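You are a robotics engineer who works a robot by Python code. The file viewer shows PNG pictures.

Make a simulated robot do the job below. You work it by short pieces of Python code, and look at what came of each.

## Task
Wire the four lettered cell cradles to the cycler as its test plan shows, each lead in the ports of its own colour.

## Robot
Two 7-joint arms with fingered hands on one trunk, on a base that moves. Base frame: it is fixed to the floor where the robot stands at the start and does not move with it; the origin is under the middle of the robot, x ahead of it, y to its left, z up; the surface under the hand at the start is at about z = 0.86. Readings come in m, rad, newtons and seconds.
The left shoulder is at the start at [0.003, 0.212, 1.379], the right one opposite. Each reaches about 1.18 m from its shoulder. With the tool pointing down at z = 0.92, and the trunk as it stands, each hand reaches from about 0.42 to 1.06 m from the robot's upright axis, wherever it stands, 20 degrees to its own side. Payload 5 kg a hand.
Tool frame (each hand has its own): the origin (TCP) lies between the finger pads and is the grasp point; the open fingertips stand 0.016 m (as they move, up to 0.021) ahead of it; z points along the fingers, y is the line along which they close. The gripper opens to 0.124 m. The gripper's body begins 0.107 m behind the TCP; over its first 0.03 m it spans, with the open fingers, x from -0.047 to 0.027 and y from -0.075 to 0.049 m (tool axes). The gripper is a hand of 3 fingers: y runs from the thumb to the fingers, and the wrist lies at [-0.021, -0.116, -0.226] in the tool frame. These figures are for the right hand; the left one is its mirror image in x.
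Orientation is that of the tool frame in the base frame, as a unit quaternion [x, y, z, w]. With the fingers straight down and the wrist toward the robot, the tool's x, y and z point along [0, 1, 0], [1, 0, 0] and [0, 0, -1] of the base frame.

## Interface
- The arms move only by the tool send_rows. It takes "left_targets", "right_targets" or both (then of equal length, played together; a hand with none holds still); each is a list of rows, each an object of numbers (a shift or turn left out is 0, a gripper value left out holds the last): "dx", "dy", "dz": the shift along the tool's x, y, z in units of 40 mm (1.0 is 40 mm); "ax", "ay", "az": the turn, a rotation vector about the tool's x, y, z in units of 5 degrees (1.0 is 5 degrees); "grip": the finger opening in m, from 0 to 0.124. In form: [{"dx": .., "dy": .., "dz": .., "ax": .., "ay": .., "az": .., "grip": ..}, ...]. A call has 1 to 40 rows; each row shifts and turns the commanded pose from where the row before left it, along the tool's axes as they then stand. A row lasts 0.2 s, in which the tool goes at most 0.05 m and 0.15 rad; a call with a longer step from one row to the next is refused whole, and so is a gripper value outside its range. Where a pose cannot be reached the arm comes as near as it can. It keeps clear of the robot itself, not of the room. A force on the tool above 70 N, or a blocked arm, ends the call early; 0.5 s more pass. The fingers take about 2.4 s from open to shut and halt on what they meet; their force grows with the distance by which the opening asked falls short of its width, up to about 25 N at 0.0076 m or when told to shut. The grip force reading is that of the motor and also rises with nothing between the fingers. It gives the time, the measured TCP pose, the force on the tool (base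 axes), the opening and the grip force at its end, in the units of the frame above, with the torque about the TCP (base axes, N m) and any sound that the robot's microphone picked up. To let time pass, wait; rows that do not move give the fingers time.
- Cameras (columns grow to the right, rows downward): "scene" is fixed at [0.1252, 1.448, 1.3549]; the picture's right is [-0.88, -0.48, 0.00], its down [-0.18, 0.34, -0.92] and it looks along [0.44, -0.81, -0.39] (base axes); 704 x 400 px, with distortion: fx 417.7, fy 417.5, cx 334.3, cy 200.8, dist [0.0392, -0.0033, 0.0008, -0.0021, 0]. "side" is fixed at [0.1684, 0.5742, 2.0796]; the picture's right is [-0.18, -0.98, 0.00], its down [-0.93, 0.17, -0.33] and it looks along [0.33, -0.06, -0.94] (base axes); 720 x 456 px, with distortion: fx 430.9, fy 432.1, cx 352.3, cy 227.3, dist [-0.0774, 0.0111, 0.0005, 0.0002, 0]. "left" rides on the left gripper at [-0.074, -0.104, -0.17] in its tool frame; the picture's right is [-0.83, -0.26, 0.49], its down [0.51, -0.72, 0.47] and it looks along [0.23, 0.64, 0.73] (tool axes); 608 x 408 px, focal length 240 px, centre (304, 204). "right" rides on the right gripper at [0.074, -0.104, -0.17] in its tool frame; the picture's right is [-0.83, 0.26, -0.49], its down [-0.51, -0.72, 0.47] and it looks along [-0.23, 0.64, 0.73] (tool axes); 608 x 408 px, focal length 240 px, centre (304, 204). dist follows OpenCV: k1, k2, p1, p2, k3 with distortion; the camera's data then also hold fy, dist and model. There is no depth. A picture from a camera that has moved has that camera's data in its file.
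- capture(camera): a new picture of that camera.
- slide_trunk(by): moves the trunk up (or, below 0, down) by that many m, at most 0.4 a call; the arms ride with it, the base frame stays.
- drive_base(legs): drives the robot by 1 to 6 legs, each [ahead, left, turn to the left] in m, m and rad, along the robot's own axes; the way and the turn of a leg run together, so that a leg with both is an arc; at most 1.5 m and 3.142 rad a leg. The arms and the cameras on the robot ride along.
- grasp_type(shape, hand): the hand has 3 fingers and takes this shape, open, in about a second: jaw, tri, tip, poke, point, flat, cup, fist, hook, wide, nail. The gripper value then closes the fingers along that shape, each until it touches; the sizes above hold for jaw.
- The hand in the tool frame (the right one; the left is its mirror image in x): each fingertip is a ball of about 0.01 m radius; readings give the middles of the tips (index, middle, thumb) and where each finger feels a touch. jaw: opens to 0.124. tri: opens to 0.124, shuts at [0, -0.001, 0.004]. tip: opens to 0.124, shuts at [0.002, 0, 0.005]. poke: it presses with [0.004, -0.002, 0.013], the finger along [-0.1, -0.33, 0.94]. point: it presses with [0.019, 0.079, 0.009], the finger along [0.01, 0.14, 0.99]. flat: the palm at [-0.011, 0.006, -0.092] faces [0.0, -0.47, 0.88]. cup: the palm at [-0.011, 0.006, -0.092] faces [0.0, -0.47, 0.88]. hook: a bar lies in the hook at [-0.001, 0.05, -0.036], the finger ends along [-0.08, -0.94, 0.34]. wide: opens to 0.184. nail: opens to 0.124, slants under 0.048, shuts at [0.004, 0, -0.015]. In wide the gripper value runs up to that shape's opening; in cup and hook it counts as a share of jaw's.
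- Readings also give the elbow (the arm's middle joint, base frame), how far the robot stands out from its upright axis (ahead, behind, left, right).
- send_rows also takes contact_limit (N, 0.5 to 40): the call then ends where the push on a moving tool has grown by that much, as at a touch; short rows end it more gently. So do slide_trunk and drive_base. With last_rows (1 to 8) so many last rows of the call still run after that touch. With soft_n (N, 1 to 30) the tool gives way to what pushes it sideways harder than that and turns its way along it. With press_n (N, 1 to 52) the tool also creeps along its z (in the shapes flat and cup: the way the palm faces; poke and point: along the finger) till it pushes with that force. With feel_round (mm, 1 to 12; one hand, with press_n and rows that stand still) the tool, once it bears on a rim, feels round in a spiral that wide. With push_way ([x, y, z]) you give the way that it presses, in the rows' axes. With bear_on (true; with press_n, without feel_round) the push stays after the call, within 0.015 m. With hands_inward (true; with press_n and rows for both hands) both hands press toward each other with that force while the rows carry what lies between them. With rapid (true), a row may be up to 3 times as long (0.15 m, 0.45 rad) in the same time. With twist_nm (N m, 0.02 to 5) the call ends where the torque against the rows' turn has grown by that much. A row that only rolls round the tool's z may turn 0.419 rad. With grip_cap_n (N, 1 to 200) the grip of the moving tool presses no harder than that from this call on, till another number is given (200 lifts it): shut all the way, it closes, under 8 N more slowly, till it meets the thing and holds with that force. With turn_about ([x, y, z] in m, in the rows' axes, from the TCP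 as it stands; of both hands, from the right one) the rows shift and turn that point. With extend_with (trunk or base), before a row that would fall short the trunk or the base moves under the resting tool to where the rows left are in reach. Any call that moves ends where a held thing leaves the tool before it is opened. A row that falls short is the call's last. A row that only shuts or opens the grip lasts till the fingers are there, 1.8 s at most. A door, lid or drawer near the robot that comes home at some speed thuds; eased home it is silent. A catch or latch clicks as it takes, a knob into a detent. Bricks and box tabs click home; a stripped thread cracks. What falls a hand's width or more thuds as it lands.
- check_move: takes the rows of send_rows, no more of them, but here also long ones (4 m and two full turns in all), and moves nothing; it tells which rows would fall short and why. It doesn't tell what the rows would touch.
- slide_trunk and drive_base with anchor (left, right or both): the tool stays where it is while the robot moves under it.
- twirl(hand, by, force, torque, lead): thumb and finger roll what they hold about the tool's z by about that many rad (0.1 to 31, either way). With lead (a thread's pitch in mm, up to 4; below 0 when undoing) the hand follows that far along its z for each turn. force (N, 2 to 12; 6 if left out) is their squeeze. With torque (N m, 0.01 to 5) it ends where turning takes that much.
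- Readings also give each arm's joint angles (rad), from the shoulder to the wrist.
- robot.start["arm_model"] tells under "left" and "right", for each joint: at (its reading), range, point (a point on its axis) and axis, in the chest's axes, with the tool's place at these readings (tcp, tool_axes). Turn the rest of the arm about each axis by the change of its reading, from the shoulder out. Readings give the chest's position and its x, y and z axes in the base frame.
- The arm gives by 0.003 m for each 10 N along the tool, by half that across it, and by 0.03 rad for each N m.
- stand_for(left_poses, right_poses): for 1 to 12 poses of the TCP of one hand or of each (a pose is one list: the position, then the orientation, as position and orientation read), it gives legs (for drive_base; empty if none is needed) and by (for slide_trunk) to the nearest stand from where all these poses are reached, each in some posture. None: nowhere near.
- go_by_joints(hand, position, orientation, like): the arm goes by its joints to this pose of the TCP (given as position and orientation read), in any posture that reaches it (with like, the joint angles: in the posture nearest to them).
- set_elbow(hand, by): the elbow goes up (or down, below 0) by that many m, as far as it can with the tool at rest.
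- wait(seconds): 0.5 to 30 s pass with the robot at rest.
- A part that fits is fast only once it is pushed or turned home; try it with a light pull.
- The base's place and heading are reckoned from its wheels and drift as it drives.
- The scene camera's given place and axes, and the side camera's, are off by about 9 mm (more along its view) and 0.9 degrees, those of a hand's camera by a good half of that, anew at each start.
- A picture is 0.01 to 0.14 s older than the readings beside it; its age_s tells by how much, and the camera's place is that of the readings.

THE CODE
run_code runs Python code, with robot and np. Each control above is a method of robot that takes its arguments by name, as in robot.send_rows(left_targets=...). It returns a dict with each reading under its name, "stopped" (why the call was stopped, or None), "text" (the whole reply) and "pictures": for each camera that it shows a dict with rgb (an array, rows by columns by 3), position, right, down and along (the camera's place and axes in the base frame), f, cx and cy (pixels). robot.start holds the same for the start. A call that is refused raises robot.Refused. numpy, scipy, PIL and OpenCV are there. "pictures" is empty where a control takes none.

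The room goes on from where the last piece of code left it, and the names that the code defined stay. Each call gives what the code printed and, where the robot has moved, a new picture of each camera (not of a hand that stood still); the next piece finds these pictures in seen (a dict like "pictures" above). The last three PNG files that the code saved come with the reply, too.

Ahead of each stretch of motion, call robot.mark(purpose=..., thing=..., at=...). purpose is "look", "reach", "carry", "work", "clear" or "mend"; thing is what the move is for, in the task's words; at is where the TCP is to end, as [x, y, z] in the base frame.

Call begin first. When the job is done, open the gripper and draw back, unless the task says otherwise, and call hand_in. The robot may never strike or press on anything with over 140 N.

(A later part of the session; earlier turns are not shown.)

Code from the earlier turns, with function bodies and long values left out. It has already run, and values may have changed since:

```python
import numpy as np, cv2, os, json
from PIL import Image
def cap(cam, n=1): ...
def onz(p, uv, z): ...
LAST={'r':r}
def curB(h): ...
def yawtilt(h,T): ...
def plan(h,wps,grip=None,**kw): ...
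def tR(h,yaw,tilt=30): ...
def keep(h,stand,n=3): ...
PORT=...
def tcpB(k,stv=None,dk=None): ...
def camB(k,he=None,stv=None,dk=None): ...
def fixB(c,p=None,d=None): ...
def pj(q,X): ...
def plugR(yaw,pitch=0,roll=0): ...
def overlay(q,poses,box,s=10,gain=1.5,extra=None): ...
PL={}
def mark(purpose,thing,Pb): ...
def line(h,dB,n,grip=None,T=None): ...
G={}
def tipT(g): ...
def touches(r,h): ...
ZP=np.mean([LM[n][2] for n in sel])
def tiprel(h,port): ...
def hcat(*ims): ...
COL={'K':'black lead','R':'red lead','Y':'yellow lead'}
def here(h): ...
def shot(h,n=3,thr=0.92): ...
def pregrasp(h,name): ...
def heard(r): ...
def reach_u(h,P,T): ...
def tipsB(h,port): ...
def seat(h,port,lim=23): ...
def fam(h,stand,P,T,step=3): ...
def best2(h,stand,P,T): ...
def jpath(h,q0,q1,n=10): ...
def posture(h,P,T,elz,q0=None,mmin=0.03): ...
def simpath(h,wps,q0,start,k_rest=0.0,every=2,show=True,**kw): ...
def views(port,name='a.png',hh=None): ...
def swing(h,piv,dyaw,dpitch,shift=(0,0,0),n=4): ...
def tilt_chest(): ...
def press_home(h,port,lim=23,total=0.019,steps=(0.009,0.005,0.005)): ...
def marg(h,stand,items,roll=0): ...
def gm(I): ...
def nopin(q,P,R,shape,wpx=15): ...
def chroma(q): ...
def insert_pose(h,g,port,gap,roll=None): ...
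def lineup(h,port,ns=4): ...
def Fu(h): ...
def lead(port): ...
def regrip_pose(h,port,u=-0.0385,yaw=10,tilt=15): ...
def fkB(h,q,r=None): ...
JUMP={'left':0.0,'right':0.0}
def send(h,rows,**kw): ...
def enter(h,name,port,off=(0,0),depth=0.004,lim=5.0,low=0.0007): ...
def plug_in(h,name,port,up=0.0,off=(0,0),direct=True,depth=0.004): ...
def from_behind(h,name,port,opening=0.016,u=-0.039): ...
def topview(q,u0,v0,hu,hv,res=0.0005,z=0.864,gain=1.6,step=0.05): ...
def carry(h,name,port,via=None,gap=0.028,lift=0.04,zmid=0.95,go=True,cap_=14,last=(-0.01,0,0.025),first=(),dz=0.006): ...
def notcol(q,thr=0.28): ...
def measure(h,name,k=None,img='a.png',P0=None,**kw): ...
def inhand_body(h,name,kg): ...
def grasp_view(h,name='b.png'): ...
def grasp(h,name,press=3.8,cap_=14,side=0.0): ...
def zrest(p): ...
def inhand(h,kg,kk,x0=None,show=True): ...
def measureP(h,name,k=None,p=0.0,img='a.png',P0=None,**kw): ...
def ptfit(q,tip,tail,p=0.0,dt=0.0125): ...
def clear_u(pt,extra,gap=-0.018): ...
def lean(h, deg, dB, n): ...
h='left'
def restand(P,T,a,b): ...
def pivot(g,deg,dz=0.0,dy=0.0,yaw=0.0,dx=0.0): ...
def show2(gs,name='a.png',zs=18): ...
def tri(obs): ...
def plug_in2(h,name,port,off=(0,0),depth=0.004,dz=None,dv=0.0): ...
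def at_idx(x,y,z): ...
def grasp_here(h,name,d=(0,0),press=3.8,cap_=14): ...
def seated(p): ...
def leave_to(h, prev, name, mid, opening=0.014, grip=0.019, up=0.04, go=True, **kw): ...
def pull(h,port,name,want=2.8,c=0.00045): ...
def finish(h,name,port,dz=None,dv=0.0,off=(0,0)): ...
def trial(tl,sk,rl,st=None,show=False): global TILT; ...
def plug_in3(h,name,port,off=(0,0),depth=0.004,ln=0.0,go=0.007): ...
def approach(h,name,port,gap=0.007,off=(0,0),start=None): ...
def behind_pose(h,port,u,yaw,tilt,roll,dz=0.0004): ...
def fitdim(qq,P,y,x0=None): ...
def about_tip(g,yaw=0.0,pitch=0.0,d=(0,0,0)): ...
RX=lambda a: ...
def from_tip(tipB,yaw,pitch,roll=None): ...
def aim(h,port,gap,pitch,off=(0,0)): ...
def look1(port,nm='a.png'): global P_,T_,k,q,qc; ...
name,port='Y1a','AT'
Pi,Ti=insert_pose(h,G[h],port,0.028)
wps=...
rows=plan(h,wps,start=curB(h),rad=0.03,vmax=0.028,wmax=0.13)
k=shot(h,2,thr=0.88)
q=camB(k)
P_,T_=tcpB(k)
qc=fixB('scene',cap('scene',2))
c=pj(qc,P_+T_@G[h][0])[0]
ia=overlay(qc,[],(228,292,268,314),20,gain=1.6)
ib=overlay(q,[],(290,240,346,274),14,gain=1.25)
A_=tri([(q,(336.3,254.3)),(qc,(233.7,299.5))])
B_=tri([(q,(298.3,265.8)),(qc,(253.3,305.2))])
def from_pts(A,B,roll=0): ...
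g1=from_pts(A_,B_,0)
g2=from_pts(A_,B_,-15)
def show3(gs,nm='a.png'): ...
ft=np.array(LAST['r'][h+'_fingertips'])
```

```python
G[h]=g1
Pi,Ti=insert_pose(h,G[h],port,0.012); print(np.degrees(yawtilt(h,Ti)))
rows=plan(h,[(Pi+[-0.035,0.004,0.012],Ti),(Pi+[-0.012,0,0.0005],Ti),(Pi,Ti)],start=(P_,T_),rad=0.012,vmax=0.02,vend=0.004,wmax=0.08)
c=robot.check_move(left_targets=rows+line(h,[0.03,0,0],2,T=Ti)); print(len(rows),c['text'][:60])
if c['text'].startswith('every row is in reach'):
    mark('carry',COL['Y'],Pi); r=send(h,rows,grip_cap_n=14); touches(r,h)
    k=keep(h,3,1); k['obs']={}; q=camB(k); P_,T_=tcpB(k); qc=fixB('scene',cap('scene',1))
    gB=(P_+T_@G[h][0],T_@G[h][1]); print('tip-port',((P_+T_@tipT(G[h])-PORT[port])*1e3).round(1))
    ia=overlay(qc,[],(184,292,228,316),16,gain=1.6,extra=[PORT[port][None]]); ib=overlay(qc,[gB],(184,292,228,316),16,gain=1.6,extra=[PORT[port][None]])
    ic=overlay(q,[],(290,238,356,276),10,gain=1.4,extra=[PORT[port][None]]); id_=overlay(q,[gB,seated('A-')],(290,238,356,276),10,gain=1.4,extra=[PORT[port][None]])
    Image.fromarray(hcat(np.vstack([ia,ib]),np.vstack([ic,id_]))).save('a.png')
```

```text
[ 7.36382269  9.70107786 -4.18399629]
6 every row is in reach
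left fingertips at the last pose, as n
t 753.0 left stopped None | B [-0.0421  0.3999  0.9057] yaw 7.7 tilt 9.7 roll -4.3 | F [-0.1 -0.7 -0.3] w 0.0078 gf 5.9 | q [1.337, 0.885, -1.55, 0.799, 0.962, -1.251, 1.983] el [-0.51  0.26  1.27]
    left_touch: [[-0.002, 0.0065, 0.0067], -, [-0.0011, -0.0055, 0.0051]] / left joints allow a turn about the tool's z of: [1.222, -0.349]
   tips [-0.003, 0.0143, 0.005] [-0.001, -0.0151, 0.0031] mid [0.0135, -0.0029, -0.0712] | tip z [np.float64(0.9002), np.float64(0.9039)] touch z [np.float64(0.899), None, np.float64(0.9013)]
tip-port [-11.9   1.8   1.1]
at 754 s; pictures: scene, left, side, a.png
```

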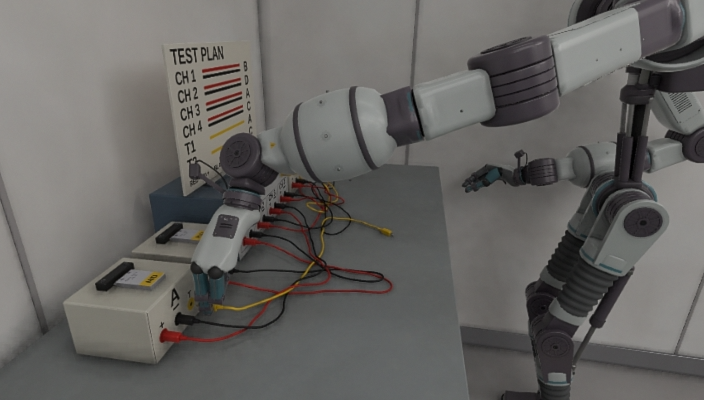

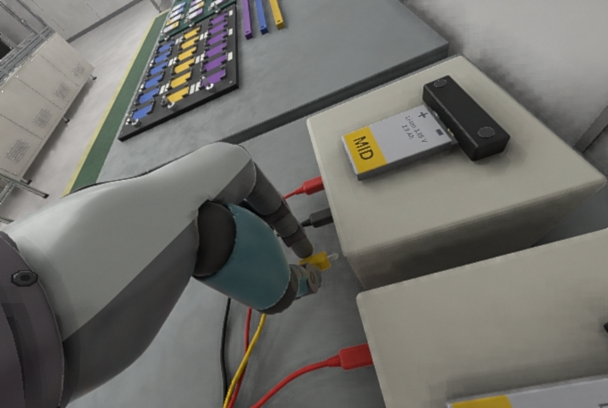

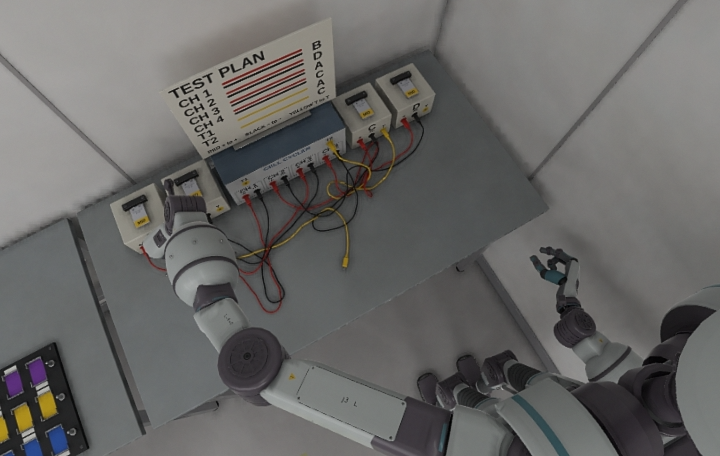

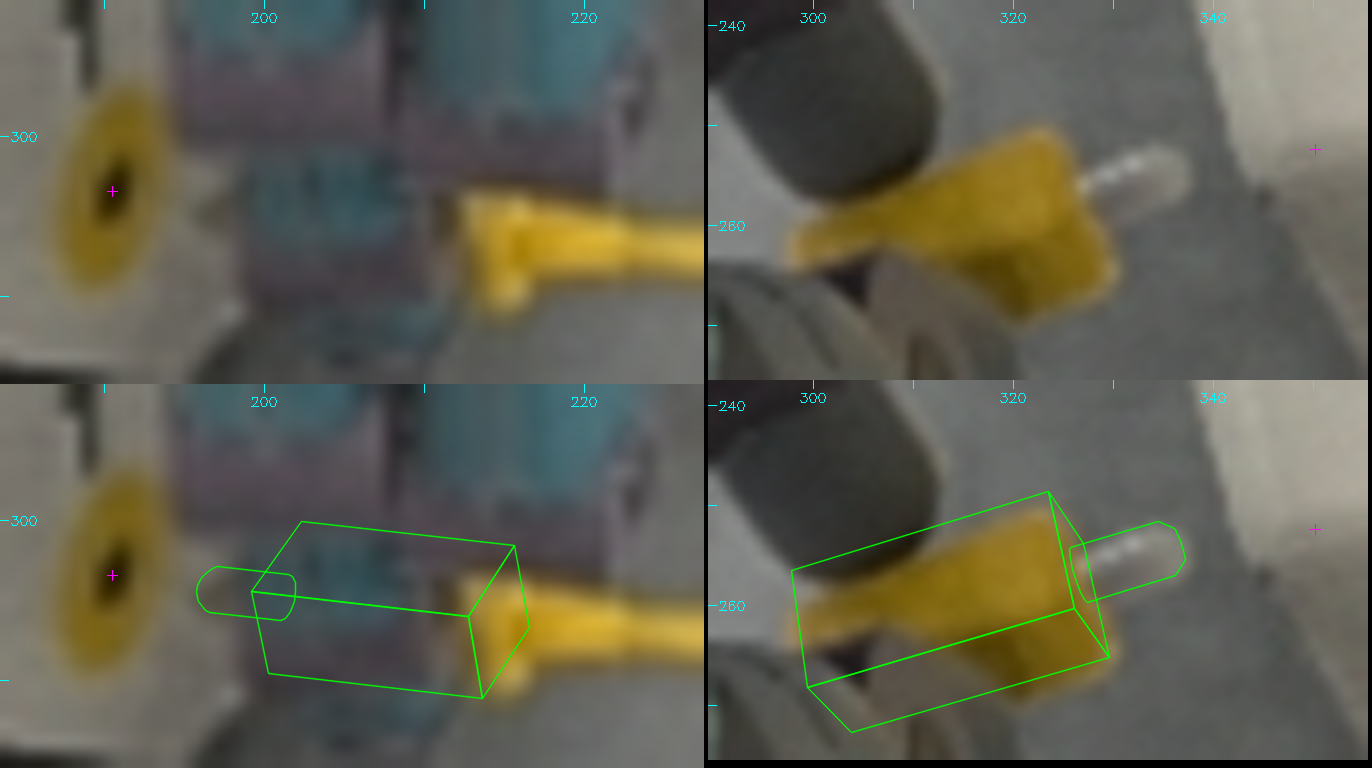

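```python
gs=[seated(p) for p in('A-','A+','B+')]
Image.fromarray(hcat(overlay(q,gs,(295,170,345,235),10,gain=1.7),overlay(q,gs,(325,335,385,380),10,gain=1.7))).save('a.png')
q2=dict(q); q2['position']=q['position']+[0.0009,-0.0013,-0.0002]
for qq in(q,q2):
    A_=tri([(qq,(337.2,254.4)),(qc,(195.6,304.7))]); print(((A_-PORT[port])*1e3).round(1),pj(qq,A_),pj(qc,A_))
    B_=tri([(qq,(299.0,267.0)),(qc,(215.6,306.9))]); e=(A_-B_); print(((B_-PORT[port])*1e3).round(1),np.degrees(np.arctan2(e[1],e[0])),np.degrees(np.arcsin(e[2]/np.linalg.norm(e))))
```

```text
[-11.2   1.9   0.2] [[337.59164656 253.99080911]] [[195.90606579 304.66255516]]
[-48.3   0.9  -0.1] 1.576955854176381 0.6000544458832647
[-10.4   0.8  -0.6] [[337.53979573 254.04498267]] [[195.86588767 304.66747045]]
[-47.6  -0.2  -1. ] 1.5633524390839633 0.5916421163774488
at 754 s; pictures: a.png
```

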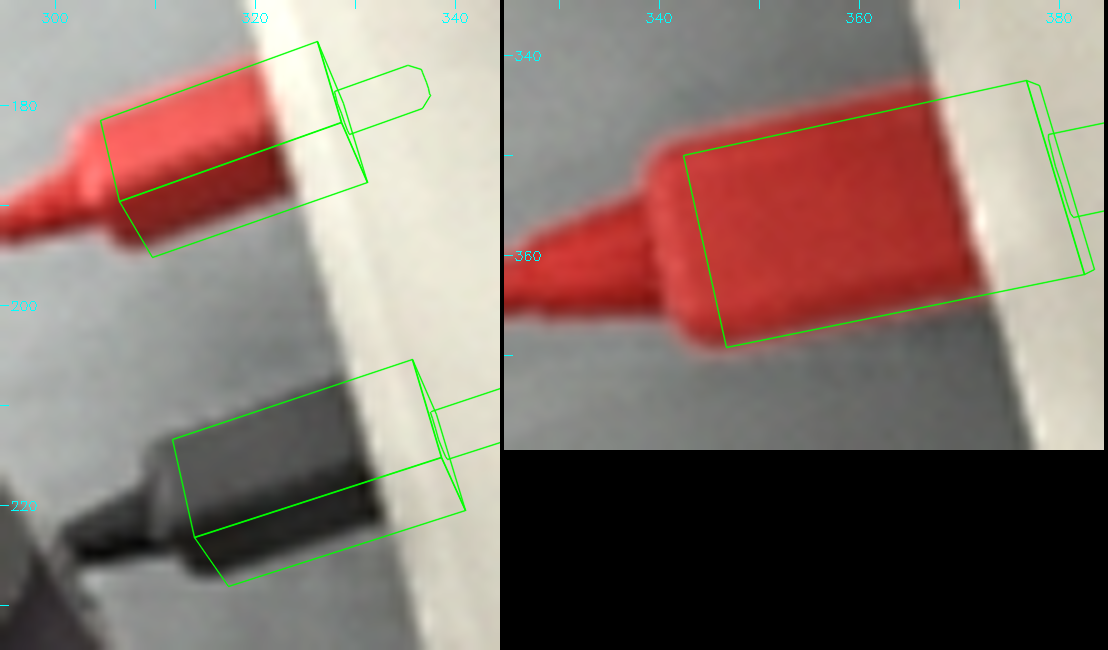

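```python
mark('work',COL['Y'],curB(h)[0]+[0.021,-0.001,0])
r=send(h,line(h,[0.006,-0.0013,0.0004],2)+line(h,[0.0085,-0.0002,0],4),contact_limit=5); print(tiprel(h,port),heard(r),tipsB(h,port).tolist())
def quick(bs=(180,292,224,316)):
    global k,q,P_,T_,qc
    k=keep(h,3,1); k['obs']={}; q=camB(k); P_,T_=tcpB(k); qc=fixB('scene',cap('scene',1)); gB=(P_+T_@G[h][0],T_@G[h][1]); ex=[(PORT[port]+[-d,0,0])[None] for d in(0,0.028,0.04,0.055)]
    ia=overlay(qc,[],bs,16,gain=1.6,extra=ex); ic=overlay(q,[gB],(286,238,352,276),10,gain=1.4,extra=ex)
    Image.fromarray(hcat(ia,ic)).save('a.png')
quick()
```

```text
t 756.5 left stopped stopped in row 4 (left hand): the held thing left the tool; the commanded pose is now the measured one | B [-0.0355  0.3971  0.9048] yaw 7.6 tilt 9.9 roll -4.2 | F [0.1 0.4 0.6] w 0.0 gf 6.5 | q [1.337, 0.866, -1.545, 0.77, 0.958, -1.246, 1.974] el [-0.5   0.26  1.27]
    left joints allow a turn about the tool's z of: [1.396, -0.349] / stopped in row 4 (left hand): the held thing left the tool; the commanded pose is now the measured one
   jump expected 9.4
[-5.1 -0.1  0.4]  [[-31.9, 8.1, 5.5], [-33.5, -10.5, 8.0]]
at 756 s; pictures: scene, left, side, a.png
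```

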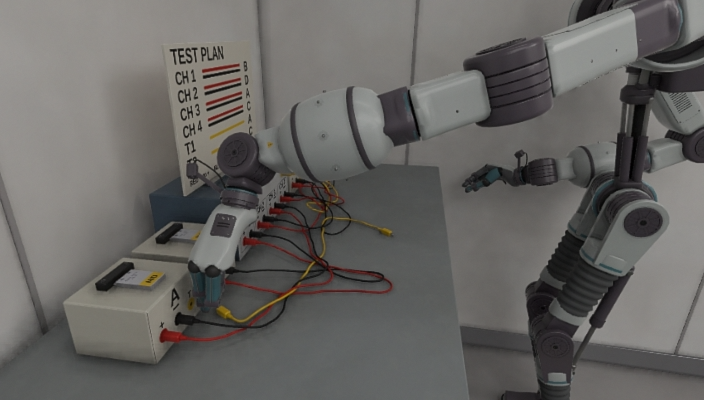

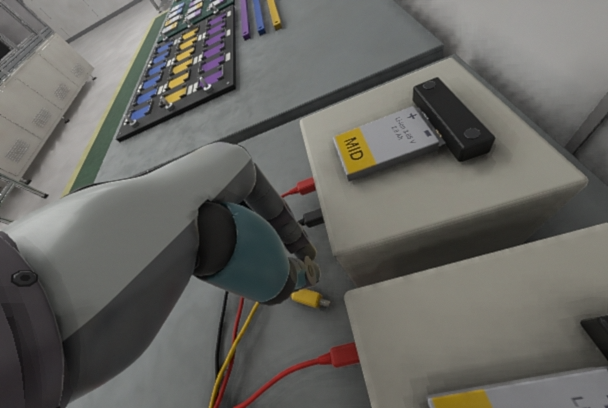

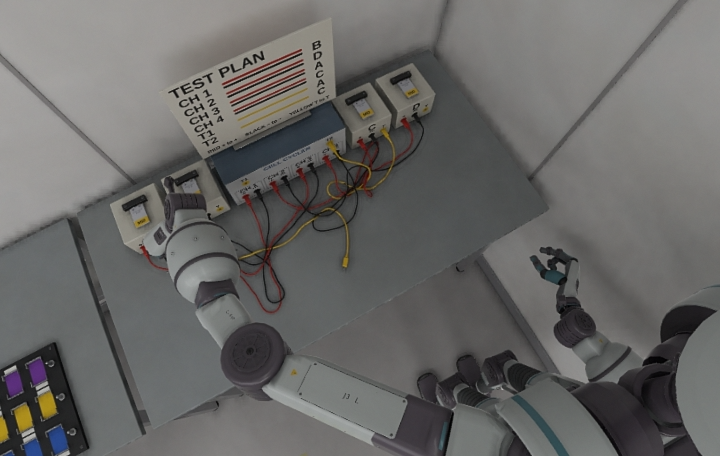

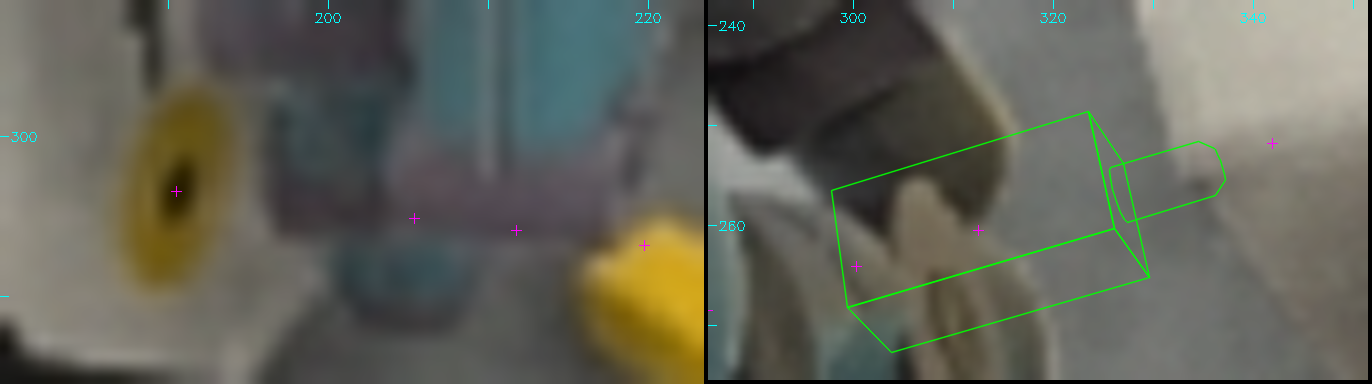

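```python
k=keep(h,3,3); k['obs']={}; q=camB(k); P_,T_=tcpB(k); qc=fixB('scene',cap('scene',4))
ia=overlay(qc,[],(205,295,275,335),10,gain=1.7); ib=overlay(q,[],(275,280,345,320),10,gain=1.7)
Image.fromarray(hcat(ia,ib)).save('a.png')
Image.fromarray(topview(qc,-0.12,0.3,0.14,0.2,0.0004,0.8655,1.7,0.02)).save('b.png')
```

```text
at 756 s; pictures: a.png, b.png
```

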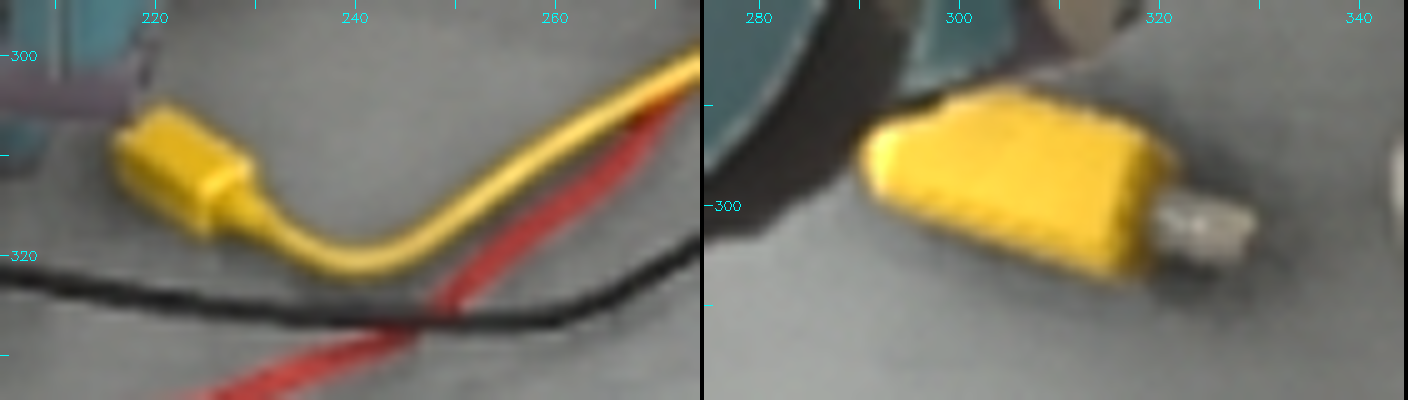

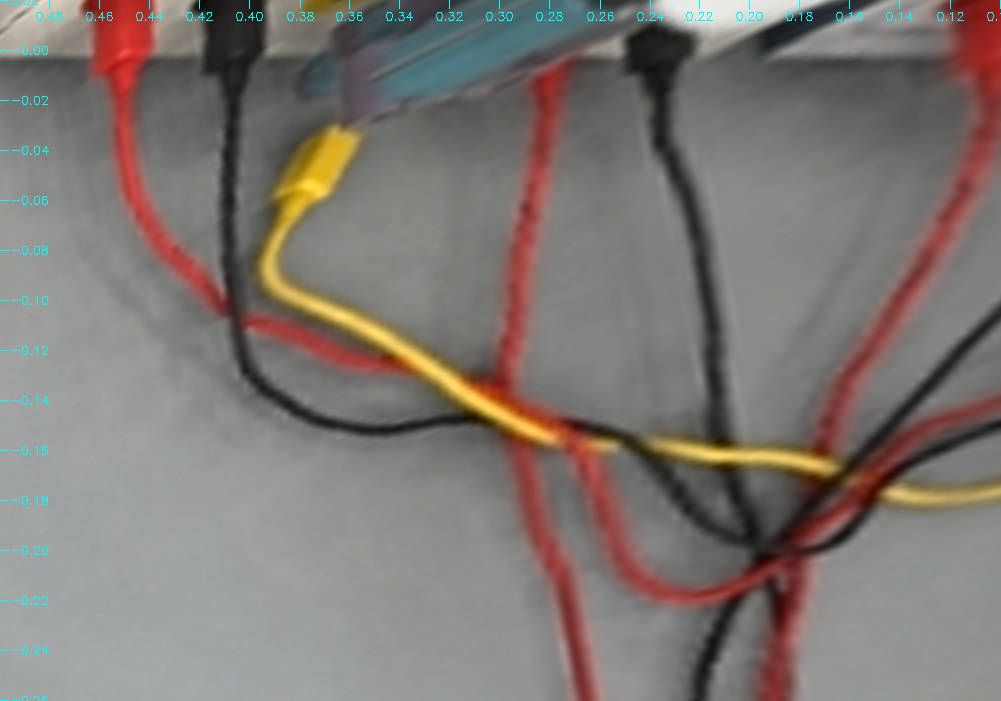

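```python
A_=np.ravel(onz(q,(329.5,302.7),ZP)); B_=np.ravel(onz(qc,(227.5,314.3),ZP)); print(A_,B_)
e=(A_-B_)[:2]; print(np.linalg.norm(e),np.degrees(np.arctan2(e[1],e[0])))
e/=np.linalg.norm(e); PL[name]=(np.r_[A_[:2]-e*0.022,ZP],np.arctan2(e[1],e[0]),0)
measure(h,name,k=k)
Pp_,Tg,Pg=pregrasp(h,name); print(Pp_,Pg,np.degrees(yawtilt(h,Tg)),JUMP)
```

```text
[-0.02682664  0.36513249  0.86552027] [-0.05841819  0.37983475  0.86552027]
0.034845120649277424 -24.95661780177804
    Y1a [-0.0378  0.3747  0.8655] yaw -55.0 rms 0.5 moved [8.9 0.3 0. ] -30.1
[-0.04824746  0.3869127   0.91185103] [-0.04231539  0.3807678   0.87997547] [-46.00963469  15.           0.        ] {'left': np.float64(0.009410286834470448), 'right': 0.0}
at 756 s; pictures: a.png
```

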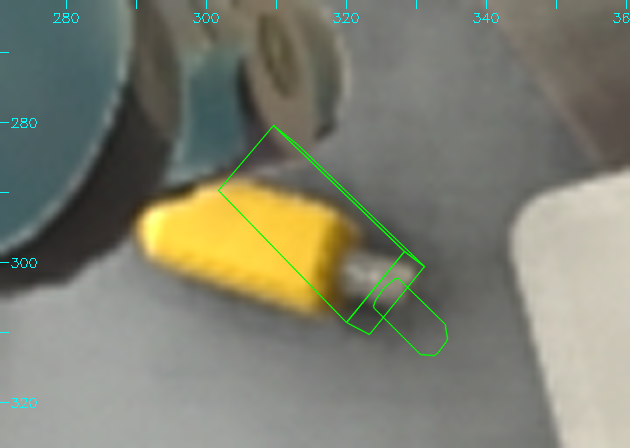

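```python
PL[name]=(np.array([-0.0468,0.3740,ZP]),np.radians(-27),0)
gB=(PL[name][0],plugR(PL[name][1]))
Image.fromarray(hcat(overlay(qc,[gB],(205,298,245,325),16,gain=1.7),overlay(q,[gB],(280,282,340,318),12,gain=1.5))).save('a.png')
```

```text
at 756 s; pictures: a.png
```

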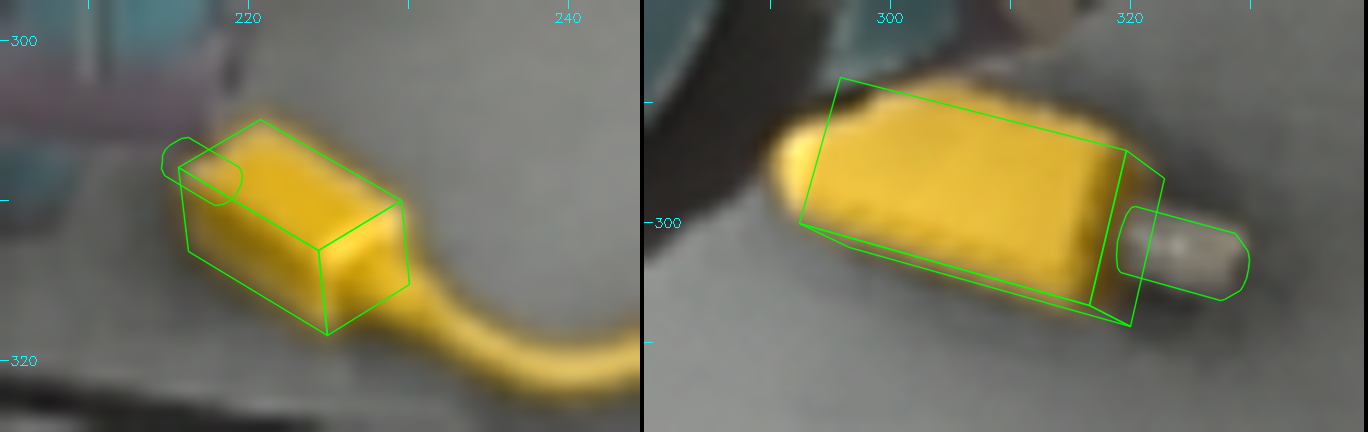

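```python
PL[name]=(np.array([-0.0475,0.3749,ZP]),np.radians(-27),0)
Pp_,Tg,Pg=pregrasp(h,name); P0,T0=curB(h)
rows=plan(h,[(P0+[-0.012,-0.006,0.004],T0),(Pp_+[0,0,-0.004],Tg)],start=(P0,T0),rad=0.008,vmax=0.015,wmax=0.1); rows[0]['grip']=0.018
c=robot.check_move(left_targets=rows); print(len(rows),c['text'][:60])
if c['text'].startswith('every row is in reach'):
    mark('mend',COL['Y'],Pg); r=send(h,rows); print(Pp_); k=measure(h,name)
```

```text
7 every row is in reach
left fingertips at the last pose, as n
t 758.3 left stopped None | B [-0.0602  0.3801  0.909 ] yaw -18.1 tilt 15.3 roll 0.1 | F [-0.1  0.3  0.2] w 0.0182 gf 0.0 | q [1.285, 1.1, -1.56, 1.171, 0.784, -0.983, 1.892] el [-0.58  0.33  1.28]
    left joints allow a turn about the tool's z of: [0.873, -1.222]
[-0.06243185  0.38080311  0.91185103]
   refine n=2 [-0.2 -0.1  0.3  0.3 -0.6  0.1] rms px 0.02
    Y1a [-0.0465  0.3744  0.8655] yaw -29.1 rms 6.0 moved [ 1.  -0.5  0. ] -2.1
at 758 s; pictures: scene, left, side, a.png
```

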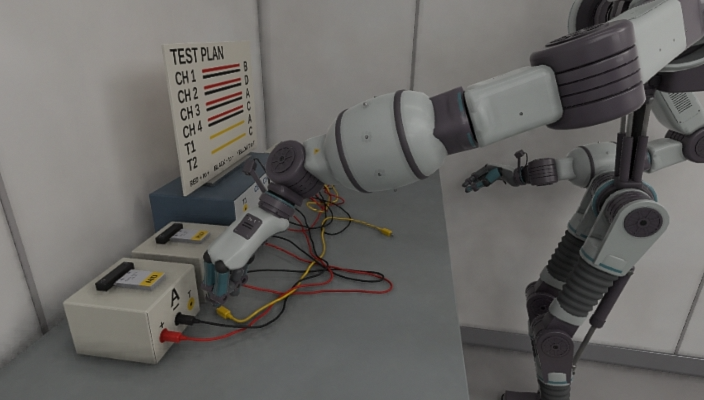

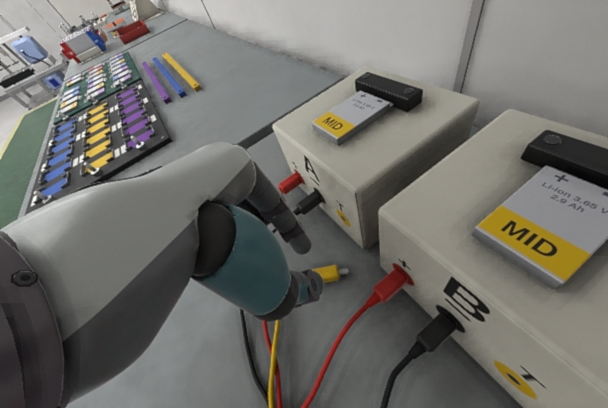

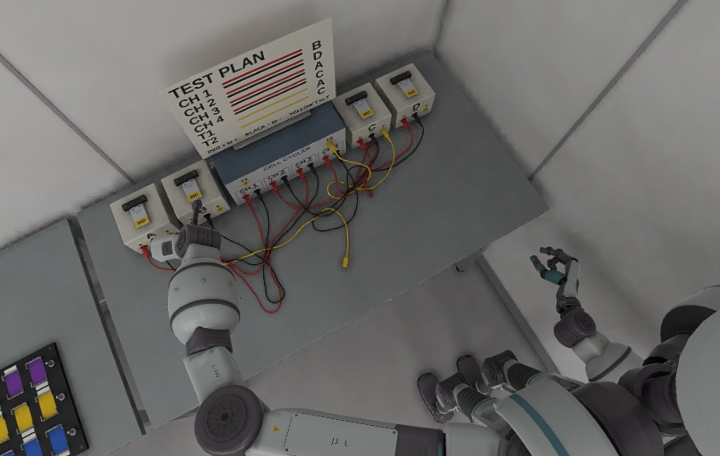

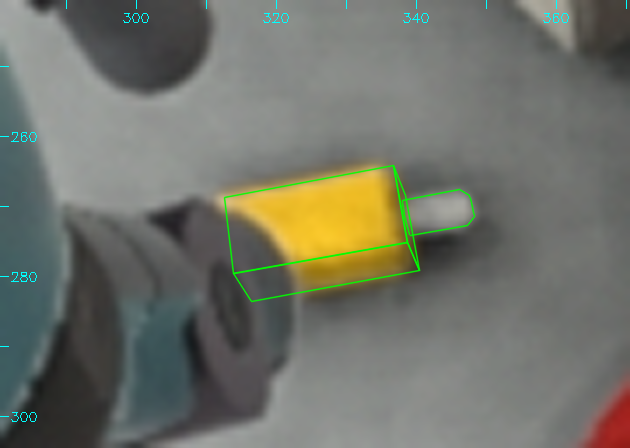

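```python
_mark=mark
def mark(purpose,thing,at,_m=_mark): return _m('mend' if MEND and purpose in('reach','carry') else purpose,thing,at)
MEND=True
print(grasp(h,name))
```

```text
t 759.3 left stopped None | B [-0.0523  0.3777  0.878 ] yaw -20.0 tilt 15.2 roll -0.1 | F [ 0.3 -0.9 -0.5] w 0.0182 gf 0.0 | q [1.265, 1.056, -1.585, 1.098, 0.796, -0.913, 1.874] el [-0.57  0.32  1.27]
    left joints allow a turn about the tool's z of: [0.873, -1.047]
t 762.1 left stopped None | B [-0.052   0.3773  0.8764] yaw -19.8 tilt 15.2 roll -0.3 | F [ 0.1 -0.1  4.7] w 0.0068 gf 13.0 | q [1.258, 1.054, -1.58, 1.093, 0.794, -0.909, 1.874] el [-0.57  0.32  1.27]
    left_touch: [[-0.0023, 0.005, 0.0046], -, [0.0015, -0.0108, 0.0078]] / left joints allow a turn about the tool's z of: [0.873, -1.047]
   tips [-0.003, 0.0123, 0.0053] [0.0, -0.0162, 0.0042] mid [0.0123, -0.0035, -0.07] | tip z [np.float64(0.872), np.float64(0.8724)] touch z [np.float64(0.8725), None, np.float64(0.8685)]
   refine n=2 [ 0.1 -0.1 -0.6  0.7 -0.6  0.8] rms px 0.06
   in hand [-0.0017 -0.0016  0.0127] skew -7.6 tip [-0.0227 -0.0045  0.0184] rms 2.6 tcp z 0.8773 chest 0.1054
True
at 762 s; pictures: scene, left, side, b.png
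```

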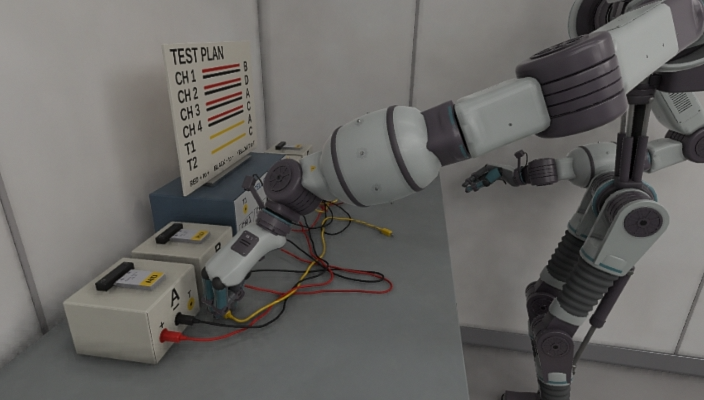

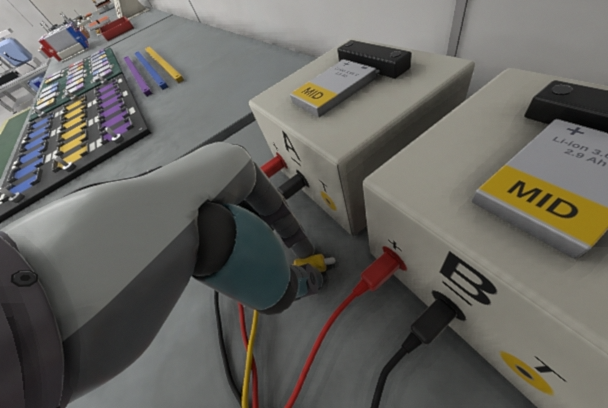

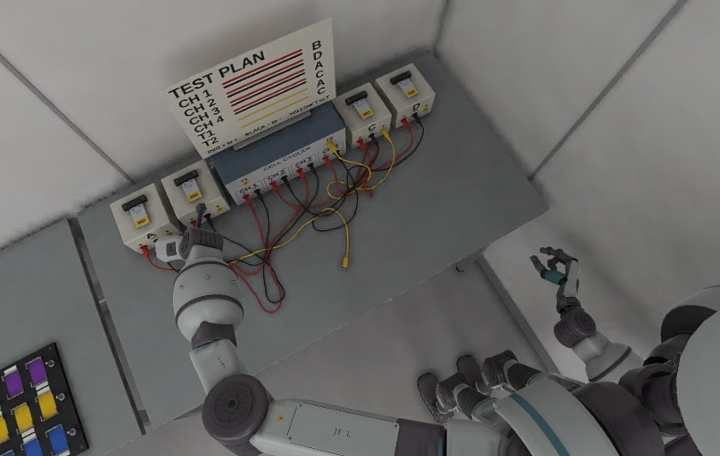

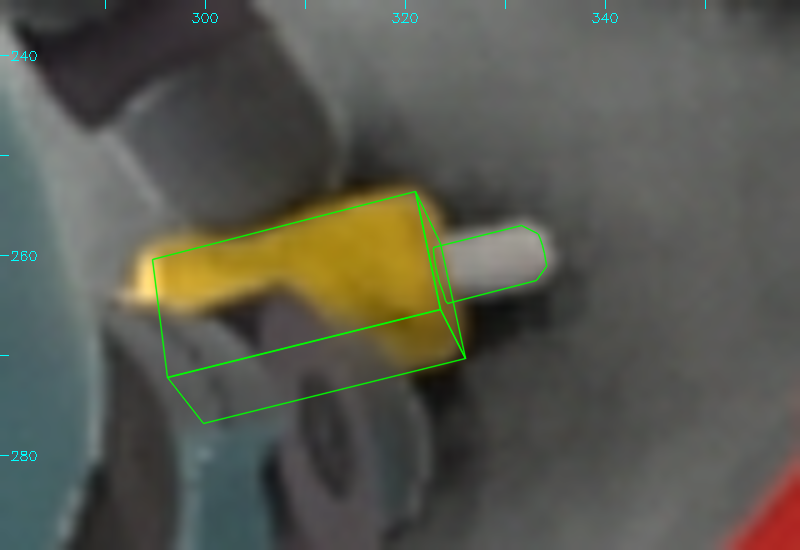

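```python
Pi,Ti=insert_pose(h,G[h],port,0.012); Pc_,Tc_=here(h); Pi=Pi+[0,0,0.002]
rows=plan(h,[(Pc_+[-0.002,0,0.02],Tc_),(Pi+[-0.010,0,0.002],Ti),(Pi,Ti)],start=(Pc_,Tc_),rad=0.01,vmax=0.015,vend=0.004,wmax=0.1)
c=robot.check_move(left_targets=rows+line(h,[0.03,0,0],2,T=Ti)); print(len(rows),c['text'][:60])
def quick2(bs=(184,292,228,316)):
    global k,q,P_,T_,qc
    k=keep(h,3,1); k['obs']={}; q=camB(k); P_,T_=tcpB(k); qc=fixB('scene',cap('scene',1))
    gB=(P_+T_@G[h][0],T_@G[h][1]); print('tip-port',((P_+T_@tipT(G[h])-PORT[port])*1e3).round(1))
    ia=overlay(qc,[],bs,16,gain=1.6,extra=[PORT[port][None]]); ib=overlay(qc,[gB],bs,16,gain=1.6,extra=[PORT[port][None]])
    ic=overlay(q,[],(290,238,356,276),10,gain=1.4,extra=[PORT[port][None]]); id_=overlay(q,[gB],(290,238,356,276),10,gain=1.4,extra=[PORT[port][None]])
    Image.fromarray(hcat(np.vstack([ia,ib]),np.vstack([ic,id_]))).save('a.png')
if c['text'].startswith('every row is in reach'):
    mark('carry',COL['Y'],Pi); r=send(h,rows,grip_cap_n=14); touches(r,h); quick2()
    Image.fromarray(hcat(overlay(q,[seated('A-'),seated('A+')],(295,170,345,235),7,gain=1.7),overlay(q,[seated('B+')],(325,335,395,385),7,gain=1.7))).save('b.png')
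```

```text
8 every row is in reach
left fingertips at the last pose, as n
t 764.2 left stopped None | B [-0.0391  0.4011  0.9062] yaw 7.4 tilt 14.7 roll -5.0 | F [-0.3 -0.5 -0.6] w 0.0056 gf 6.4 | q [1.311, 0.932, -1.517, 0.88, 0.911, -1.201, 2.07] el [-0.53  0.28  1.27]
    left_touch: [[-0.0023, 0.0064, 0.0052], -, [-0.0004, -0.0069, 0.0047]] / left joints allow a turn about the tool's z of: [1.396, -0.524]
   tips [-0.0032, 0.0123, 0.0064] [0.0, -0.0162, 0.0042] mid [0.0138, -0.0031, -0.0706] | tip z [np.float64(0.8998), np.float64(0.9036)] touch z [np.float64(0.9012), None, np.float64(0.9024)]
tip-port [-11.8   1.1   0.1]
at 764 s; pictures: scene, right, left, side, a.png, b.png
```

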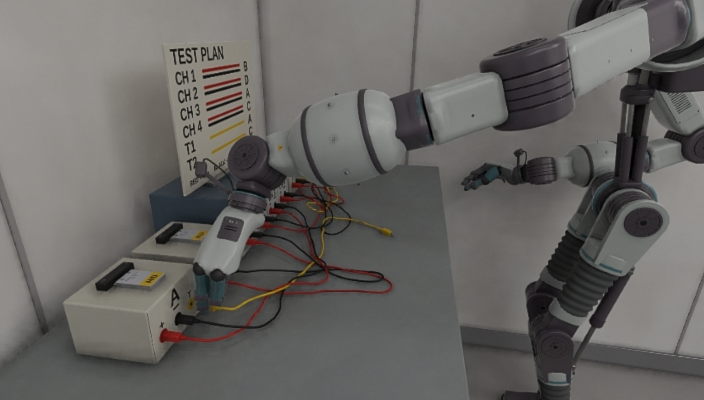

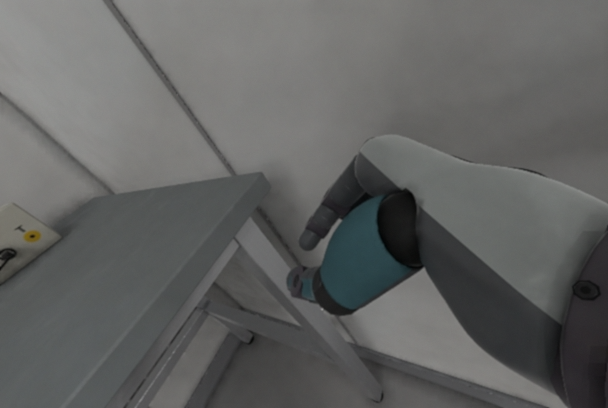

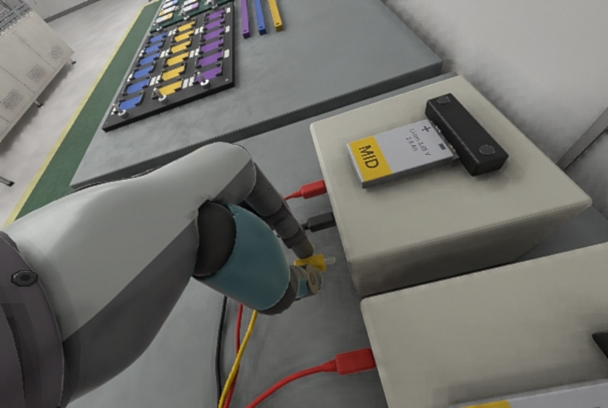

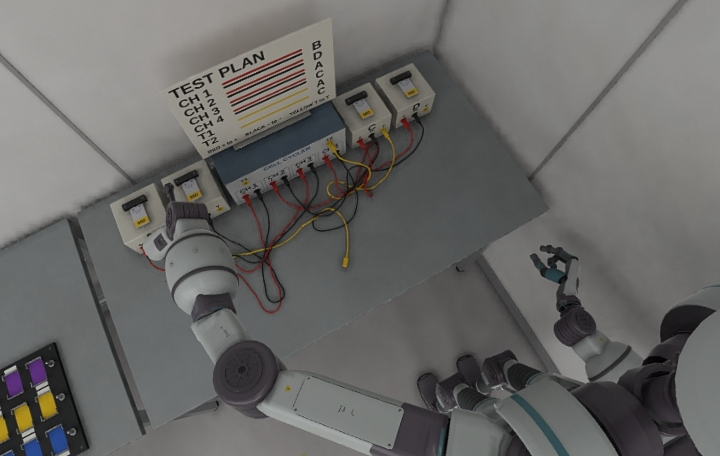

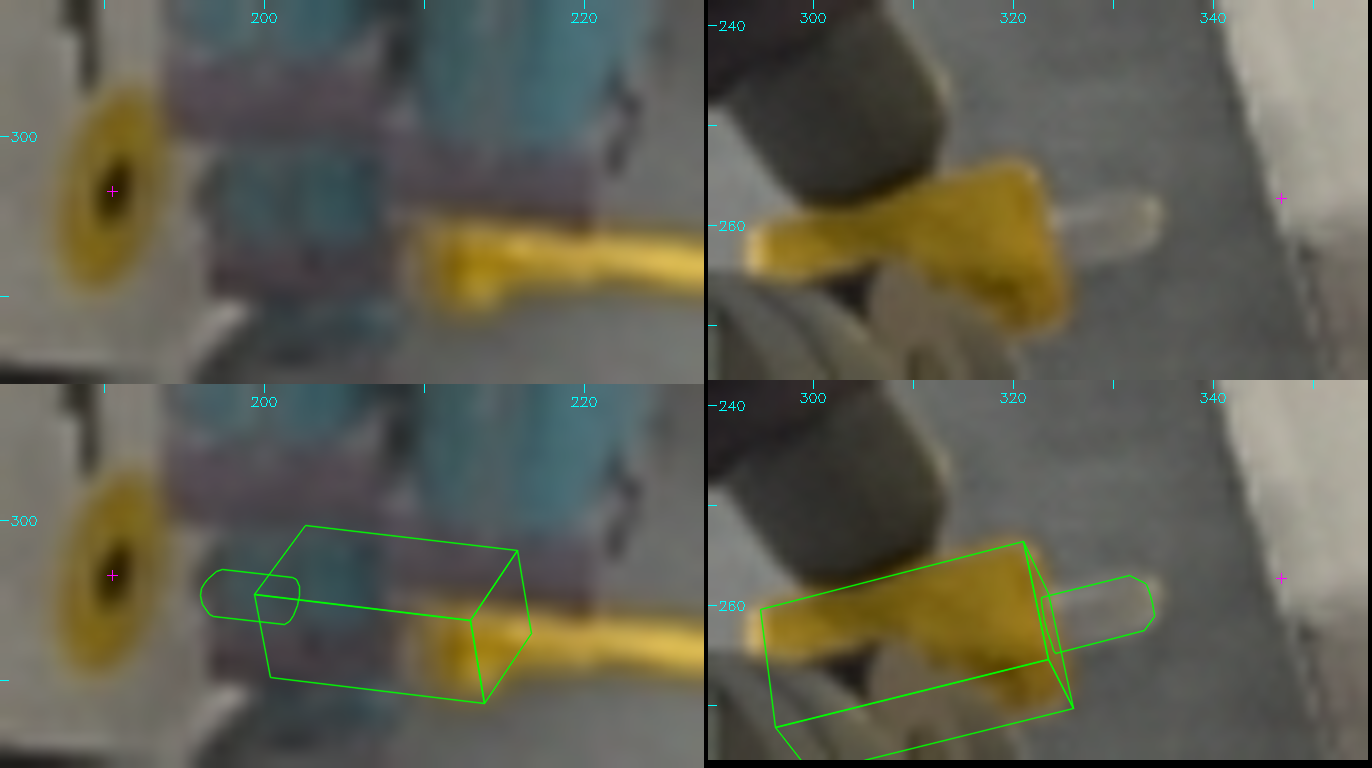

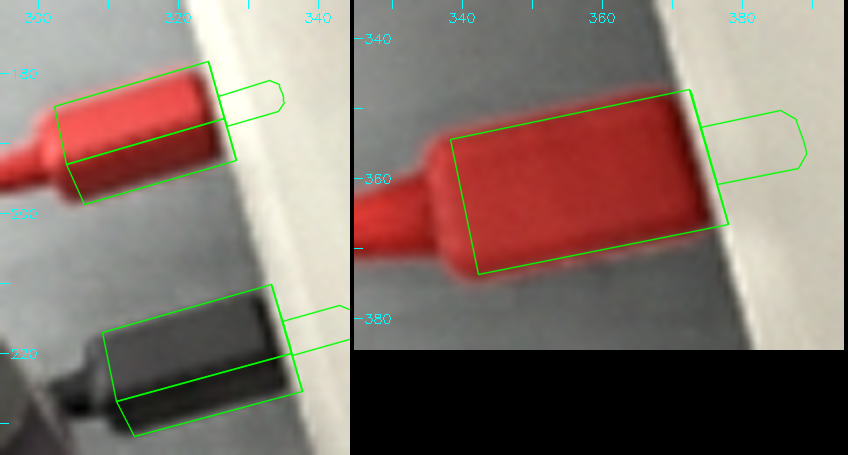

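```python
MEND=False
mark('work',COL['Y'],curB(h)[0]+[0.02,-0.001,0])
r=send(h,line(h,[0.005,-0.0012,0.0004],2)+line(h,[0.009,-0.0003,0],4),contact_limit=6); print(tiprel(h,port),heard(r),tipsB(h,port).tolist())
quick()
```

```text
t 766.0 left stopped None | B [-0.0267  0.3987  0.9063] yaw 7.4 tilt 14.7 roll -4.9 | F [-0.7  0.1 -0.6] w 0.0073 gf 11.0 | q [1.314, 0.89, -1.508, 0.81, 0.913, -1.192, 2.042] el [-0.51  0.26  1.27]
    left_touch: [[-0.0015, 0.006, 0.0044], -, [-0.0007, -0.0068, 0.0036]] / left joints allow a turn about the tool's z of: [1.396, -0.349]
[ 0.6 -1.1  0.5]  [[-24.1, 14.0, 6.3], [-23.5, -14.0, 11.0]]
at 766 s; pictures: scene, left, side, a.png
```

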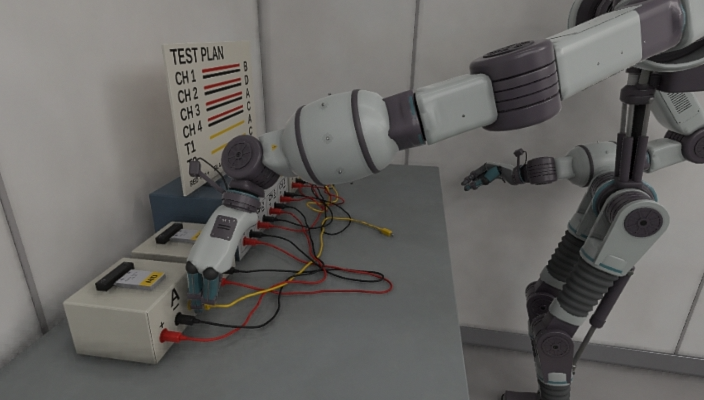

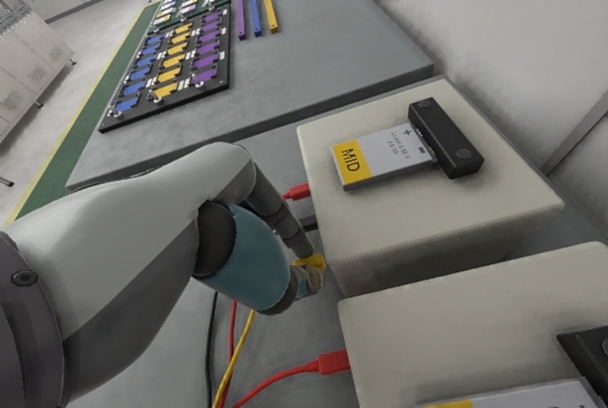

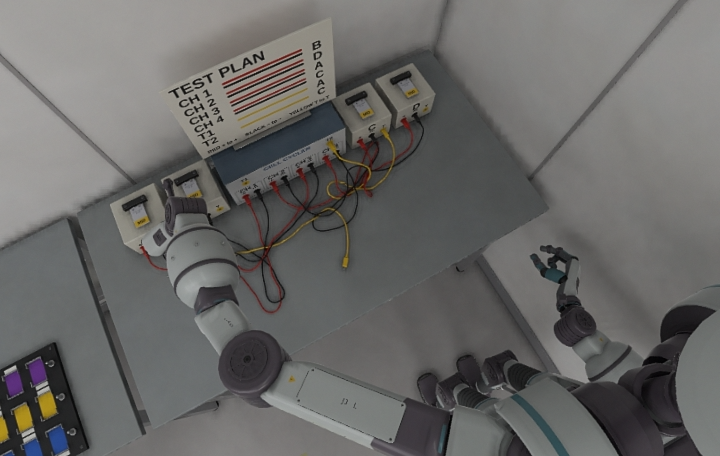

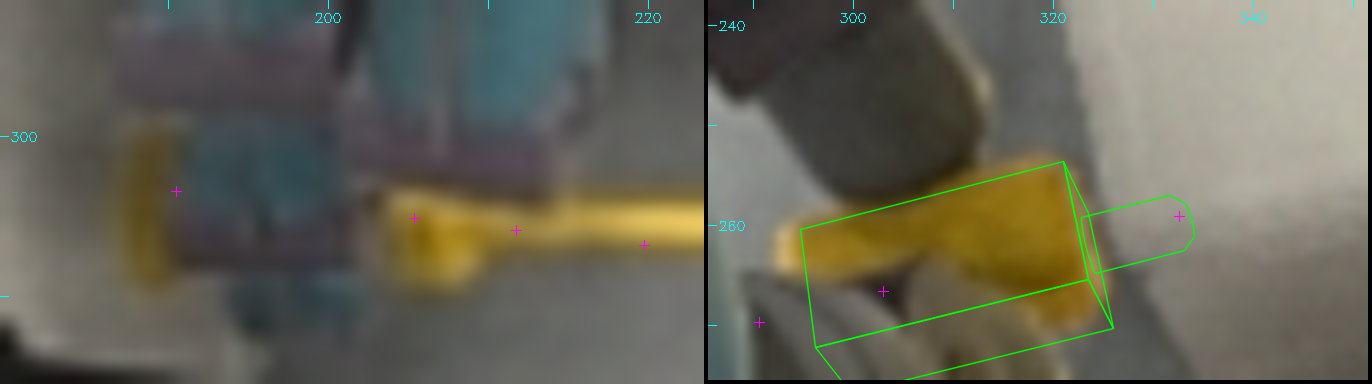

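```python
r=send(h,line(h,[0.0045,0.0005,-0.0003],3)+line(h,[0.012,lead(port)*0.6,-0.0012],7),contact_limit=24,grip_cap_n=22); print(tiprel(h,port),heard(r),tipsB(h,port).tolist())
if 'snap' in heard(r): print(pull(h,port,name,want=4.0,c=0.0005))
quick()
```

```text
t 768.0 left stopped stopped in row 8 (left hand): the held thing left the tool; the commanded pose is now the measured one | B [-0.0151  0.3994  0.9042] yaw 7.4 tilt 14.9 roll -4.9 | F [-0.1  0.3  0.5] w 0.0 gf 10.7 | q [1.316, 0.855, -1.499, 0.747, 0.916, -1.176, 2.014] el [-0.5   0.25  1.26]
    left joints allow a turn about the tool's z of: [1.222, -0.349] / stopped in row 8 (left hand): the held thing left the tool; the commanded pose is now the measured one
   jump expected 8.3
[12.1 -0.5 -1.5]  [[-10.5, 9.7, 4.9], [-13.1, -7.5, 6.6]]
at 769 s; pictures: scene, left, side, a.png
```

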